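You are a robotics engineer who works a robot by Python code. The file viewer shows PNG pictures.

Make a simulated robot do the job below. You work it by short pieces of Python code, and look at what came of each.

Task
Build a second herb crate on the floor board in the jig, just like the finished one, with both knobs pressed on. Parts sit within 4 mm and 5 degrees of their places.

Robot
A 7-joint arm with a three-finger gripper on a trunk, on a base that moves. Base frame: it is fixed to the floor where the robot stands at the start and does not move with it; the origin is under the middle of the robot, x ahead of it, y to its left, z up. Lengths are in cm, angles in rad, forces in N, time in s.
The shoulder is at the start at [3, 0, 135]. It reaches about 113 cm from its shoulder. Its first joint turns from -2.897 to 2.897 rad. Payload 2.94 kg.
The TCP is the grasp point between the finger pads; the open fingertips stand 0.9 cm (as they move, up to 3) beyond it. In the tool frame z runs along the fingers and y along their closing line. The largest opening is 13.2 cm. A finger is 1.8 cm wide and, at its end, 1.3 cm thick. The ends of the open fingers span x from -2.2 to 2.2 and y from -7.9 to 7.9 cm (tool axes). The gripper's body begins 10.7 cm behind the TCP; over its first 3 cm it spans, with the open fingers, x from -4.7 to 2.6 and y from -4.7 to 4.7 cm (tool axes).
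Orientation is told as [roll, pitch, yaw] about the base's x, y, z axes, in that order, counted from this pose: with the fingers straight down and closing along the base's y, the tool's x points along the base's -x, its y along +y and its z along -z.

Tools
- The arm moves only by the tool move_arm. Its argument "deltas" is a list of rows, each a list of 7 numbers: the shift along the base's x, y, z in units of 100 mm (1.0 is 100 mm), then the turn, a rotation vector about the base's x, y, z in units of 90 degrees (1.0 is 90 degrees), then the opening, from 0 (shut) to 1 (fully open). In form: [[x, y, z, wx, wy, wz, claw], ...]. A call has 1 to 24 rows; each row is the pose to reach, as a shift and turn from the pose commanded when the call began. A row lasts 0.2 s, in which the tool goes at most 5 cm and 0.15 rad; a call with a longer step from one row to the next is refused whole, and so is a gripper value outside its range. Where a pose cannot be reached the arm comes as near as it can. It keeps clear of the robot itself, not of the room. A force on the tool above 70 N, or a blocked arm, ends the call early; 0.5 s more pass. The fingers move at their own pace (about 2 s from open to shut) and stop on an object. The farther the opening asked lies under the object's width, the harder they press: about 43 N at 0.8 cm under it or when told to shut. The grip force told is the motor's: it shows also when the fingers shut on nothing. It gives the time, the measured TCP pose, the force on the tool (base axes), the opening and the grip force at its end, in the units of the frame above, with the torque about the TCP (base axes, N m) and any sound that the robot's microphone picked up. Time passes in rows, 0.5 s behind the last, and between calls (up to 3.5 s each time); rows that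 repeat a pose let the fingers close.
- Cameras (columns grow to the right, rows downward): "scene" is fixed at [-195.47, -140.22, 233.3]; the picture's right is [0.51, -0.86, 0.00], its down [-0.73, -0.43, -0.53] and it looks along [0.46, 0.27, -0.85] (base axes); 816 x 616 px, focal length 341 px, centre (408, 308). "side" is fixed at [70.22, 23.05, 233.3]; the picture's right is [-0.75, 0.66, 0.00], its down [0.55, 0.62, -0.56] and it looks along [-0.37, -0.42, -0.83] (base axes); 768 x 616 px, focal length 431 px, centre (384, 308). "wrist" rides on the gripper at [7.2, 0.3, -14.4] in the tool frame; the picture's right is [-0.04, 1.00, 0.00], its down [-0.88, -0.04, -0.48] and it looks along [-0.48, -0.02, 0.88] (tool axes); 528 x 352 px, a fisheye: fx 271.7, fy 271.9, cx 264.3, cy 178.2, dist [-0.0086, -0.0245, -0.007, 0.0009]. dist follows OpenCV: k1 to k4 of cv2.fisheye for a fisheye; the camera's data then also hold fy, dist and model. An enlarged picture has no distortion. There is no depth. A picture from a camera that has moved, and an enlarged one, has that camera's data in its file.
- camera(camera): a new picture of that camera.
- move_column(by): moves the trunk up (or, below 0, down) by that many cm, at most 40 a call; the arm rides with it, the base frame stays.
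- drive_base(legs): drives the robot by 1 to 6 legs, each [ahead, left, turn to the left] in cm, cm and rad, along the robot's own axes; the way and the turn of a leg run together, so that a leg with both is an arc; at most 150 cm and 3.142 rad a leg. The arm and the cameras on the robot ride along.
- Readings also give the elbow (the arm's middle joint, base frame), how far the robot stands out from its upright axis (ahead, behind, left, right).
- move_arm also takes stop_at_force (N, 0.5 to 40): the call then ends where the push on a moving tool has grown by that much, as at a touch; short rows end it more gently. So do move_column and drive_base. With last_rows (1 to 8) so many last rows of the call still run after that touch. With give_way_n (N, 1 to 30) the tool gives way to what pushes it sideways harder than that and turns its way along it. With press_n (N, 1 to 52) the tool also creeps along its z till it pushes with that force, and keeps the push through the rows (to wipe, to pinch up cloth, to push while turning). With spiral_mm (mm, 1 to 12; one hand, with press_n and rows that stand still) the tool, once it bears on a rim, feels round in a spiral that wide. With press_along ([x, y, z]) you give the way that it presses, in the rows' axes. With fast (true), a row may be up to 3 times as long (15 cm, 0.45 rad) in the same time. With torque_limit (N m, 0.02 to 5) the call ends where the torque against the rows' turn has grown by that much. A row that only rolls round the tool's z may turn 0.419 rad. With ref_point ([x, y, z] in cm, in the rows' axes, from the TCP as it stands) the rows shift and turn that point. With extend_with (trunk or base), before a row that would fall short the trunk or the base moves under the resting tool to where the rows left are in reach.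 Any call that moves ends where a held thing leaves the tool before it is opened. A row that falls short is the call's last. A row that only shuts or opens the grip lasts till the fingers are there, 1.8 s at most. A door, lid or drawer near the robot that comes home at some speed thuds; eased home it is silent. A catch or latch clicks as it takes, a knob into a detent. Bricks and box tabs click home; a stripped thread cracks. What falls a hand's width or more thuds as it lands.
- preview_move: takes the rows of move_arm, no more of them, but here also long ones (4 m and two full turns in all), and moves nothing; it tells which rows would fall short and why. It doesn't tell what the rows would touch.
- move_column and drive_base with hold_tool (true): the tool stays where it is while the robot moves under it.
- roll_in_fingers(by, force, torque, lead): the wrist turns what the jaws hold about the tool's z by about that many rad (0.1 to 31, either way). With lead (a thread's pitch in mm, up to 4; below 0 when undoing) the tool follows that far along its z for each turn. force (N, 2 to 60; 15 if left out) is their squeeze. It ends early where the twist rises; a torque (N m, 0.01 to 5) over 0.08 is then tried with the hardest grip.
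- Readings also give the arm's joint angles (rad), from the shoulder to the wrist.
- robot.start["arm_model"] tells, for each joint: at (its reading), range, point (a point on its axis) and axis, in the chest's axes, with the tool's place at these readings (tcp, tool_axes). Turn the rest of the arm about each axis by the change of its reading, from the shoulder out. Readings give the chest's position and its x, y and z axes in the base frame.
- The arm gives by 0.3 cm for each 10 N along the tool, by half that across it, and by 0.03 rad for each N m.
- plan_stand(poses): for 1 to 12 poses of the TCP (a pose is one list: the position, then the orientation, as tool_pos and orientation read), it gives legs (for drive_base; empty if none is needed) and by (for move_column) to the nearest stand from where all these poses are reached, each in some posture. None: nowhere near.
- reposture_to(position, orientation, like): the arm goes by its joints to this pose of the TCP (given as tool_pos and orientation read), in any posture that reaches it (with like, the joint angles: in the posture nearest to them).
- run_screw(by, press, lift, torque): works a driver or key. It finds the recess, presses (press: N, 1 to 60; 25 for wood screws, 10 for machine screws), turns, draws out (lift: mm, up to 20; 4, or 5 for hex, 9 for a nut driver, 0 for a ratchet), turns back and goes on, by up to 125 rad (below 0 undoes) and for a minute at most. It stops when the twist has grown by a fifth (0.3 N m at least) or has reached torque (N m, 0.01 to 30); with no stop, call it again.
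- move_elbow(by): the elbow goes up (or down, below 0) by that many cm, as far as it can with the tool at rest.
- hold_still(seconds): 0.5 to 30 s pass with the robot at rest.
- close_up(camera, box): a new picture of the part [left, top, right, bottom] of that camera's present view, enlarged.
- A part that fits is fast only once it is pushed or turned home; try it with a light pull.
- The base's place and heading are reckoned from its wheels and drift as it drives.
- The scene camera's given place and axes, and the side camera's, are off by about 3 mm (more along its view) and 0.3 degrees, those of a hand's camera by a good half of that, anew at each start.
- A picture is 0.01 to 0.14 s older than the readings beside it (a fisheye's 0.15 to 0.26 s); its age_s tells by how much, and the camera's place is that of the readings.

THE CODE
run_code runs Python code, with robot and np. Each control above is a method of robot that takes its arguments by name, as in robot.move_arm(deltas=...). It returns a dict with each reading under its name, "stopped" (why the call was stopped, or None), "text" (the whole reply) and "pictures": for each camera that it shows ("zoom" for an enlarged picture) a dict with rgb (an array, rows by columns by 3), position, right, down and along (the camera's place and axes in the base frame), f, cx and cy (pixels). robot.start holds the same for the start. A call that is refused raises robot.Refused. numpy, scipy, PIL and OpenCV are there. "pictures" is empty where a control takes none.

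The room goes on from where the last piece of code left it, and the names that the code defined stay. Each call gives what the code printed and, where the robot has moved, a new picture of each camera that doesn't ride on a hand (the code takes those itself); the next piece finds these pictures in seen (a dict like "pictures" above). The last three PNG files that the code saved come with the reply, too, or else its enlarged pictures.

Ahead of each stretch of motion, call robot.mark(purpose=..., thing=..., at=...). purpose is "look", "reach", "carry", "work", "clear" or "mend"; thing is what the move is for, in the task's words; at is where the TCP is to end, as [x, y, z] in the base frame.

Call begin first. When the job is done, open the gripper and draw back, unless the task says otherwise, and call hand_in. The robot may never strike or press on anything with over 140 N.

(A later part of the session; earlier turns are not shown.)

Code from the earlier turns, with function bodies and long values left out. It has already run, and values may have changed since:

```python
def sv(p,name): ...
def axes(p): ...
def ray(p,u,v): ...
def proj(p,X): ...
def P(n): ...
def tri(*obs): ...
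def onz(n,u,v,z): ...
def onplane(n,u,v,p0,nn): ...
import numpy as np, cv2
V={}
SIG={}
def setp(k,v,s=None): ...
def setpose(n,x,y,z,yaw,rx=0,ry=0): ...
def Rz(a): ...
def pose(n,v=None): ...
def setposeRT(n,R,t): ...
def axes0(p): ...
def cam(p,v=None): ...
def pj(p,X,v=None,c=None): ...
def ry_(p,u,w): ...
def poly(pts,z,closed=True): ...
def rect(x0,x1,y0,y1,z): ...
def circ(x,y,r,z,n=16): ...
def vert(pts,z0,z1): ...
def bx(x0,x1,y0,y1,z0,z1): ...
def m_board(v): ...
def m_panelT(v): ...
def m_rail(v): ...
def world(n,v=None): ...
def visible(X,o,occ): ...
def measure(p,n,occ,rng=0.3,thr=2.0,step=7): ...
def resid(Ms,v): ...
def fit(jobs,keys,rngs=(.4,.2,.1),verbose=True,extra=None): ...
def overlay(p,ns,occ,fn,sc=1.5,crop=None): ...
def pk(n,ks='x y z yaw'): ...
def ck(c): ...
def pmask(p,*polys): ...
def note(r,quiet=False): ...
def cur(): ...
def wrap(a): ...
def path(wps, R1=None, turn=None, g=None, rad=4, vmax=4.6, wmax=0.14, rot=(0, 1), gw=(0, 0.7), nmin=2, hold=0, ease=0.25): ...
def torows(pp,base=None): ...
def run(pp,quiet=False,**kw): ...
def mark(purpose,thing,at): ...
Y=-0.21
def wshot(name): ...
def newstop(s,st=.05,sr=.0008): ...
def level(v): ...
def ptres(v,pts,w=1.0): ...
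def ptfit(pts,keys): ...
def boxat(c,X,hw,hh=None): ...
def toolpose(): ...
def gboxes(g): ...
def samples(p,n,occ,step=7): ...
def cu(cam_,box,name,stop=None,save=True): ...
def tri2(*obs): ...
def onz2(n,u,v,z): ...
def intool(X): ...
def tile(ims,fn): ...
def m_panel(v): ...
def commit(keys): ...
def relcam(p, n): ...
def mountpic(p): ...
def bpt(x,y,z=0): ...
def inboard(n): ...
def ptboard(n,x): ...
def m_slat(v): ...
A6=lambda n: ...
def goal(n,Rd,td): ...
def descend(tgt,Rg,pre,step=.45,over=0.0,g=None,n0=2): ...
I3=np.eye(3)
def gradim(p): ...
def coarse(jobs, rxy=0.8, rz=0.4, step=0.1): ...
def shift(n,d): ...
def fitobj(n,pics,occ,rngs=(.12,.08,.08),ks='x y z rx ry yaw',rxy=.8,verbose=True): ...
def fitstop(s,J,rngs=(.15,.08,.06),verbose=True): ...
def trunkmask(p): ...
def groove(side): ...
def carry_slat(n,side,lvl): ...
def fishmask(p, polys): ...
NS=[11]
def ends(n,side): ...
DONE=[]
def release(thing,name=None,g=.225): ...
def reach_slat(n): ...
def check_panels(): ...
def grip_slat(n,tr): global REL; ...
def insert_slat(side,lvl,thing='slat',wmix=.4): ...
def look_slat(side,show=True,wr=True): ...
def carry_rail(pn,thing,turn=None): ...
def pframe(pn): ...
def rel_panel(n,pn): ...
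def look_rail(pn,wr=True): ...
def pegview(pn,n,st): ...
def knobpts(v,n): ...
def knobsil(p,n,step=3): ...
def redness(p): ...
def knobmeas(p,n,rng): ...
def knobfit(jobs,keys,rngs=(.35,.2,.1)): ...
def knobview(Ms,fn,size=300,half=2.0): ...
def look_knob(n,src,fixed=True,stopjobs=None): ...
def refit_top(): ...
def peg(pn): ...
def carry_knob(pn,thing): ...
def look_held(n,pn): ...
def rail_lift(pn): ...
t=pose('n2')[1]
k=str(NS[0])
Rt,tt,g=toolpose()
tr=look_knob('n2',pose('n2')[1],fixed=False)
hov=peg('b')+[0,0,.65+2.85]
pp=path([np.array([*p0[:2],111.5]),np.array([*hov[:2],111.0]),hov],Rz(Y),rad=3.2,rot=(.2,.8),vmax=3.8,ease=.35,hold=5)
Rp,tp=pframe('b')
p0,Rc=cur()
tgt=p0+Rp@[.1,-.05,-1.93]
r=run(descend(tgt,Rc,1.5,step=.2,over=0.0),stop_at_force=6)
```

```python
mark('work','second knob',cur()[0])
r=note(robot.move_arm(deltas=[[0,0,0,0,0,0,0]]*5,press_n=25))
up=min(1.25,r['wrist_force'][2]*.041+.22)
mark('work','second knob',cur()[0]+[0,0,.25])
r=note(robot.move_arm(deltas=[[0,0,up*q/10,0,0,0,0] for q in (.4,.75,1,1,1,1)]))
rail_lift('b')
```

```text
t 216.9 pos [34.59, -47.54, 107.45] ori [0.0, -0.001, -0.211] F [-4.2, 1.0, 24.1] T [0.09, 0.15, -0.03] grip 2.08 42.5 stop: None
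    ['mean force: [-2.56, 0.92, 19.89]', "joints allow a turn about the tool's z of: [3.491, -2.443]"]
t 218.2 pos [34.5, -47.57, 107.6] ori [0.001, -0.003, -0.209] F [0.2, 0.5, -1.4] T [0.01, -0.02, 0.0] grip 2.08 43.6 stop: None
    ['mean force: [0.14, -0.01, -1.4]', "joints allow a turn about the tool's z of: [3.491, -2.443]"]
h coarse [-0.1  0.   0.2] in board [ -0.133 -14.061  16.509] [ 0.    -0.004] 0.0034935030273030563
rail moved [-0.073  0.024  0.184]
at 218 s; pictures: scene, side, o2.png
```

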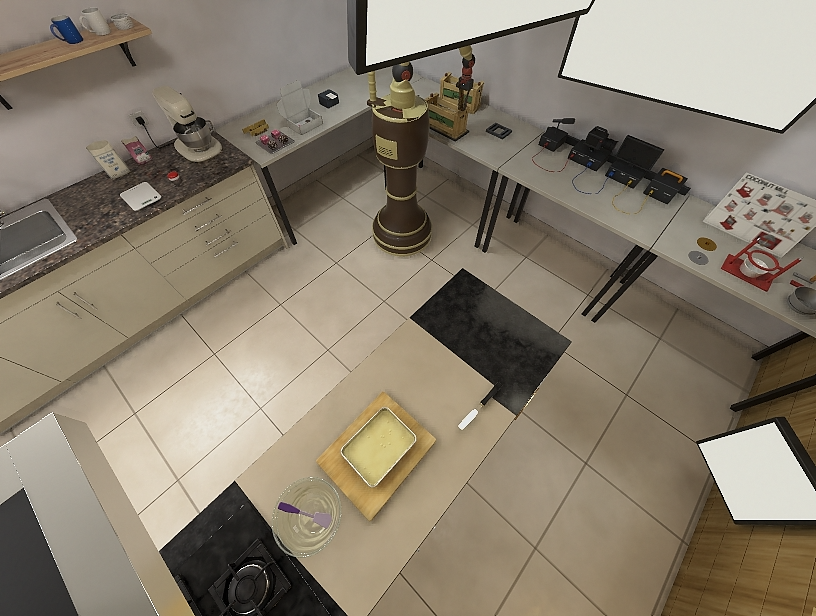

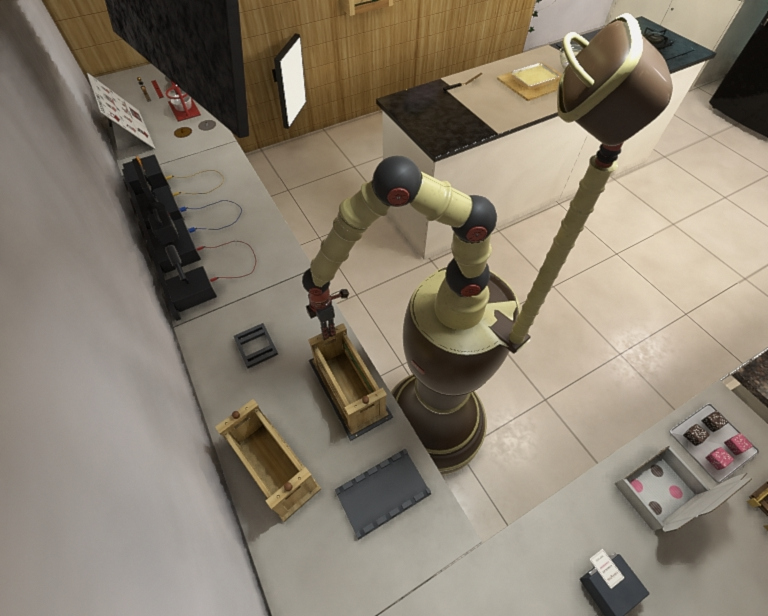

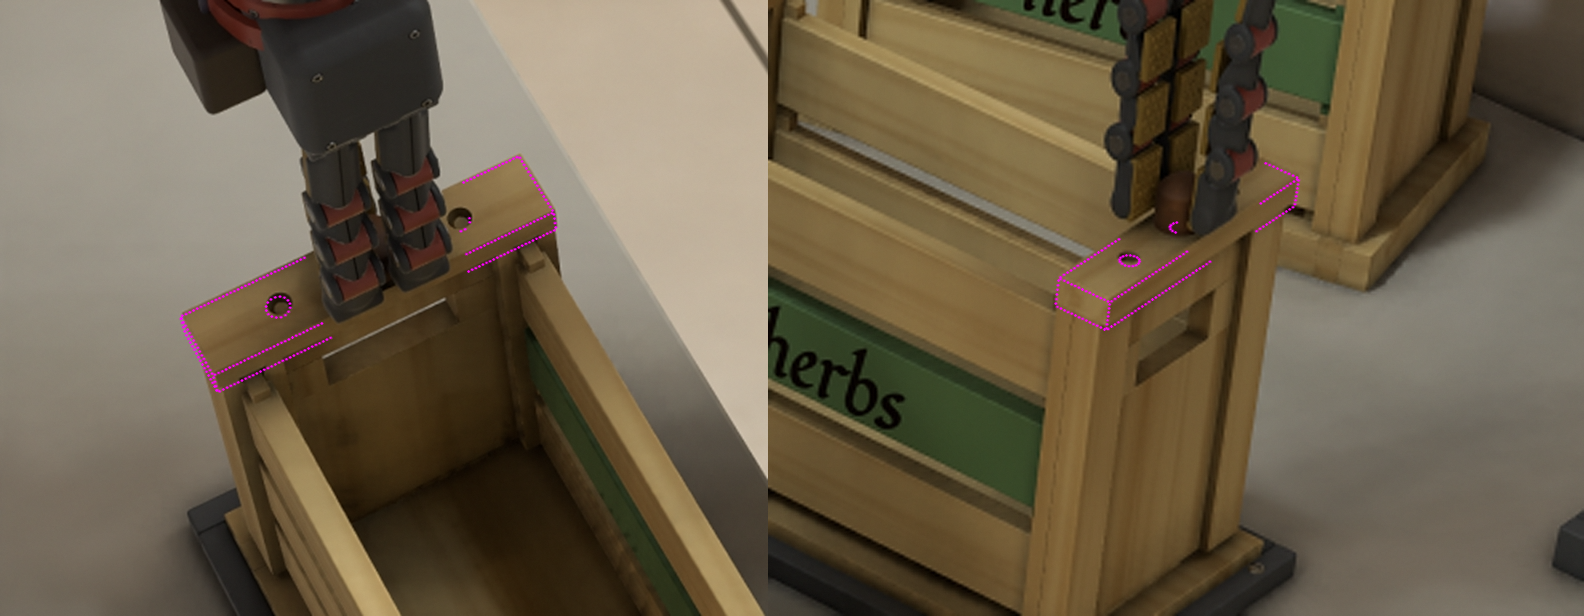

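```python
r=note(robot.move_arm(deltas=[[.007,0,-.02,0,0,0,0],[.007,0,-.042,0,0,0,0]]))
p0,Rc=cur(); end=np.array([22,-62,122.])
mark('clear','second knob',end)
r=run([(np.zeros(3),I3,.33)])
r=run(path([p0+[0,0,9],end],None,g=1.0,gw=(.05,.9),rad=4,vmax=3.8,ease=.3))
NS[0]+=1; k=str(NS[0])
s=cu('side',boxat('side',bpt(0,0,10),68),'s'+k,save=False); c=cu('scene',boxat('scene',bpt(0,0,9),31),'c'+k,save=False); trunkmask(c)
oc=['a','b','board']+DONE; parts=['a','b']+DONE
ks=sum([A6(n) for n in parts],[])+pk('board','x y yaw'); commit(ks)
for q in ks: SIG[q]=.15 if q[-2:] in('.x','.y','.z') else .01
fit([(s,oc,oc),(c,oc,oc)],ks,rngs=(.25,.15,.1),verbose=False)
for n in parts: print(n,*inboard(n))
setpose('n1',*(peg('a')-[0,0,.88]),0); setpose('n2',*(peg('b')-[0,0,.88]),0)
knobfit([('s'+k,'n1'),('c'+k,'n1'),('s'+k,'n2'),('c'+k,'n2')],pk('n1','x y z')+pk('n2','x y z'))
for n,rn in [('n1','ra'),('n2','rb')]: print(n,inboard(n)[0],'gap',V[n+'.z']-V[rn+'.z'])
print('model rail z',V['f1.z'],'ours',V['ra.z'],V['rb.z'])
cu('side',[205,310,410,530],'fin_s'); cu('scene',[420,68,495,148],'fin_c')
tile([overlay(s,oc,oc,None,1.2,(100,0,768,616)),overlay(c,oc,oc,None,1.2,(100,0,760,616))],'o3.png')
```

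```text
t 218.9 pos [34.72, -47.6, 107.36] ori [0.0, -0.001, -0.209] F [-0.3, -0.8, 3.2] T [0.0, 0.04, -0.01] grip 2.08 42.7 stop: None
    ["joints allow a turn about the tool's z of: [3.491, -2.443]"]
t 219.9 pos [34.66, -47.46, 107.33] ori [0.0, -0.001, -0.209] F [0.5, 0.5, 0.7] T [0.04, 0.03, -0.02] grip 4.36 0.1 stop: None
    ['mean force: [-0.2, -0.1, 1.27]', "joints allow a turn about the tool's z of: [3.491, -2.443]"]
t 222.3 pos [21.8, -62.19, 121.96] ori [0.009, 0.0, -0.211] F [0.6, 0.2, 0.1] T [-0.02, -0.01, 0.07] grip 13.18 0.0 stop: None
    ["joints allow a turn about the tool's z of: [3.84, -2.094]"]
a [-0.05  13.999 15.092] [-0.001 -0.   ] -0.007509834264064049
b [ -0.079 -14.044  14.914] [-0.004  0.002] -3.1378077736655716
d0 [ 5.462 -0.216  4.365] [ 0.002 -0.005] -0.0012319780261714618
d1 [ 5.44  -0.054  9.362] [ 0.    -0.003] -0.00025258276356034126
d2 [ 5.401 -0.062 14.386] [-0.    -0.009] -0.0009847347307434576
d3 [-5.554  0.019  4.386] [-0.001 -0.007] -0.0011361070267938186
d4 [-5.553 -0.041  9.374] [ 0.001 -0.002] -0.0018054975939377402
d5 [-5.578  0.052 14.38 ] [-0.   -0.01] -0.0018236548713701575
ra [-0.077 14.028 16.306] [-0.001  0.001] -0.010218721305462385
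rb [ -0.054 -14.076  16.299] [ 0.002 -0.001] 0.0033547139062658935
n1.x=40.225(0.013)  n1.y=-20.194(0.010)  n1.z=104.516(0.012)  n2.x=34.526(0.013)  n2.y=-47.651(0.011)  n2.z=104.519(0.014)
s61/n1 n34 0.016 | c61/n1 n38 0.010 | s61/n2 n38 0.018 | c61/n2 n28 0.014
n1 [-0.027 13.989 16.356] gap 0.05054762801390211
n2 [ -0.07  -14.053  16.359] gap 0.06000981161841423
model rail z 104.4669636779685 ours 104.46516525148854 104.45869095572344
at 222 s; pictures: scene, side, fin_s.png, fin_c.png, o3.png
```

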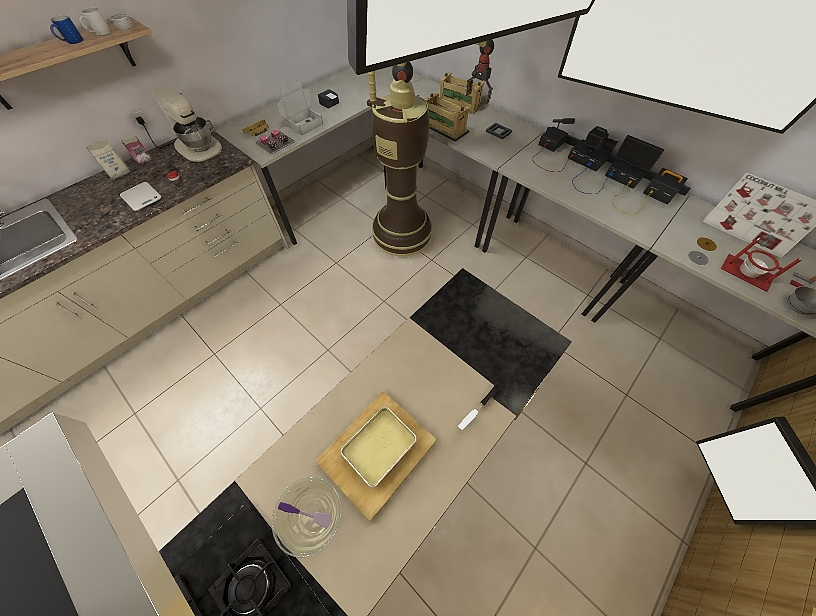

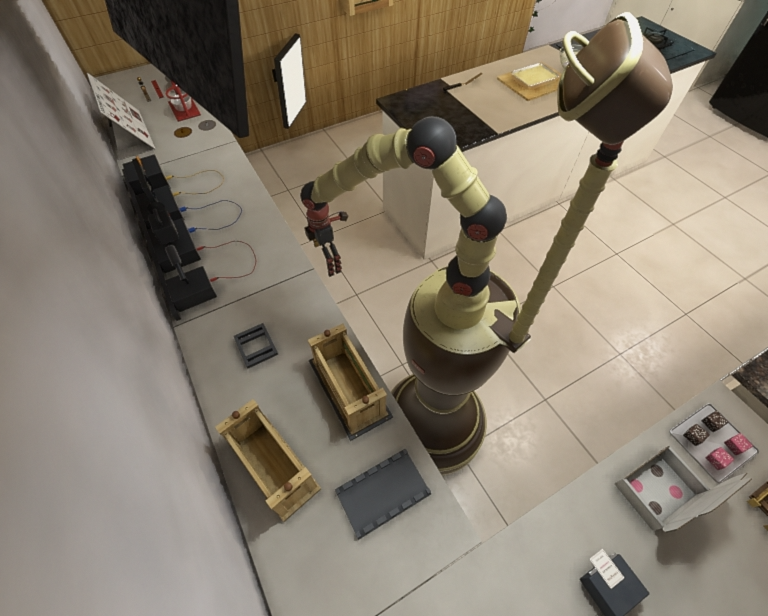

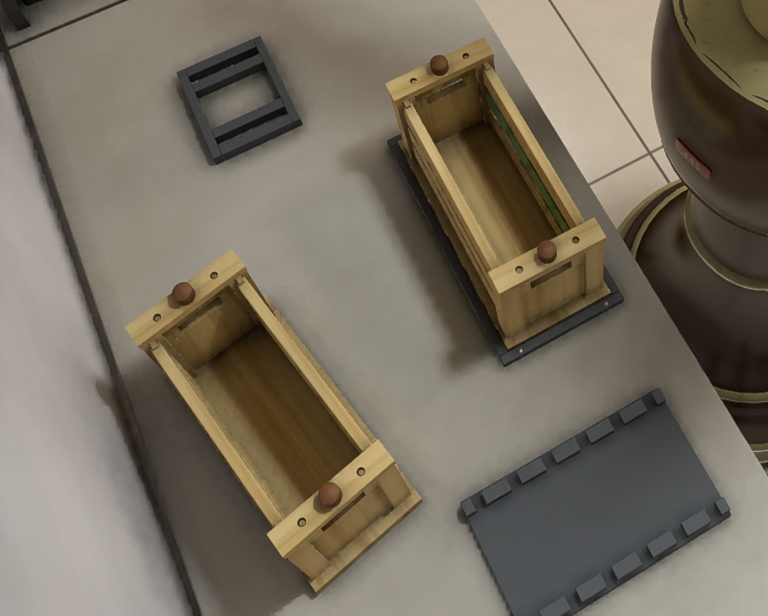

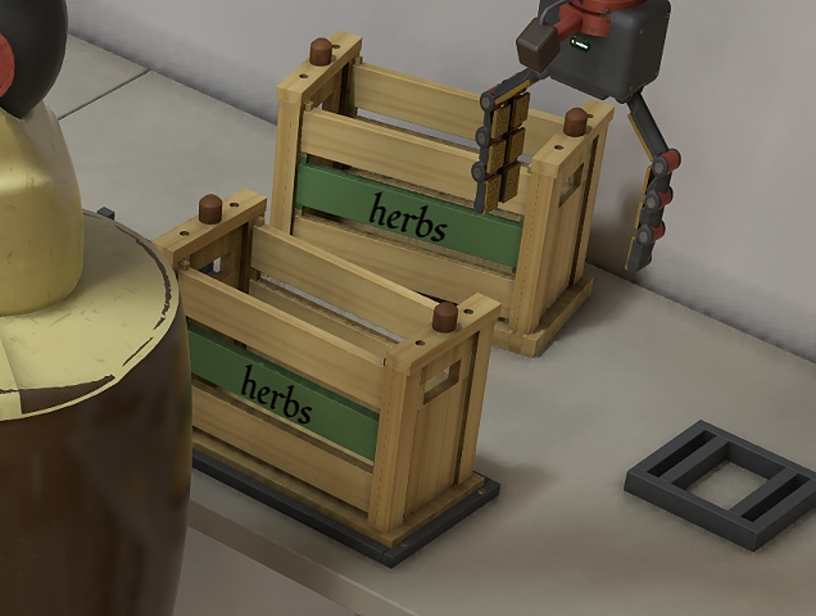

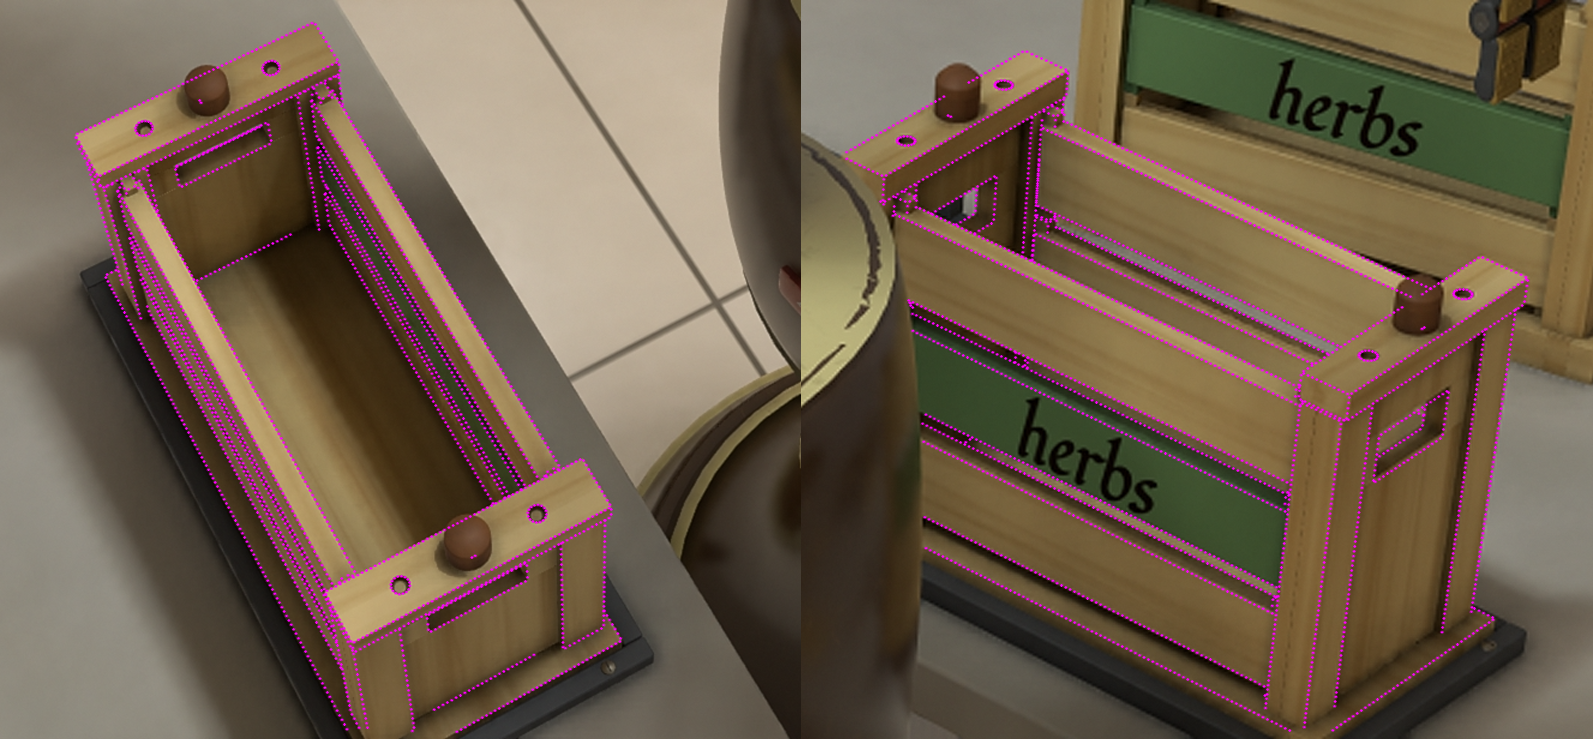

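Request:
hand_in()

```text
Handed in.
```

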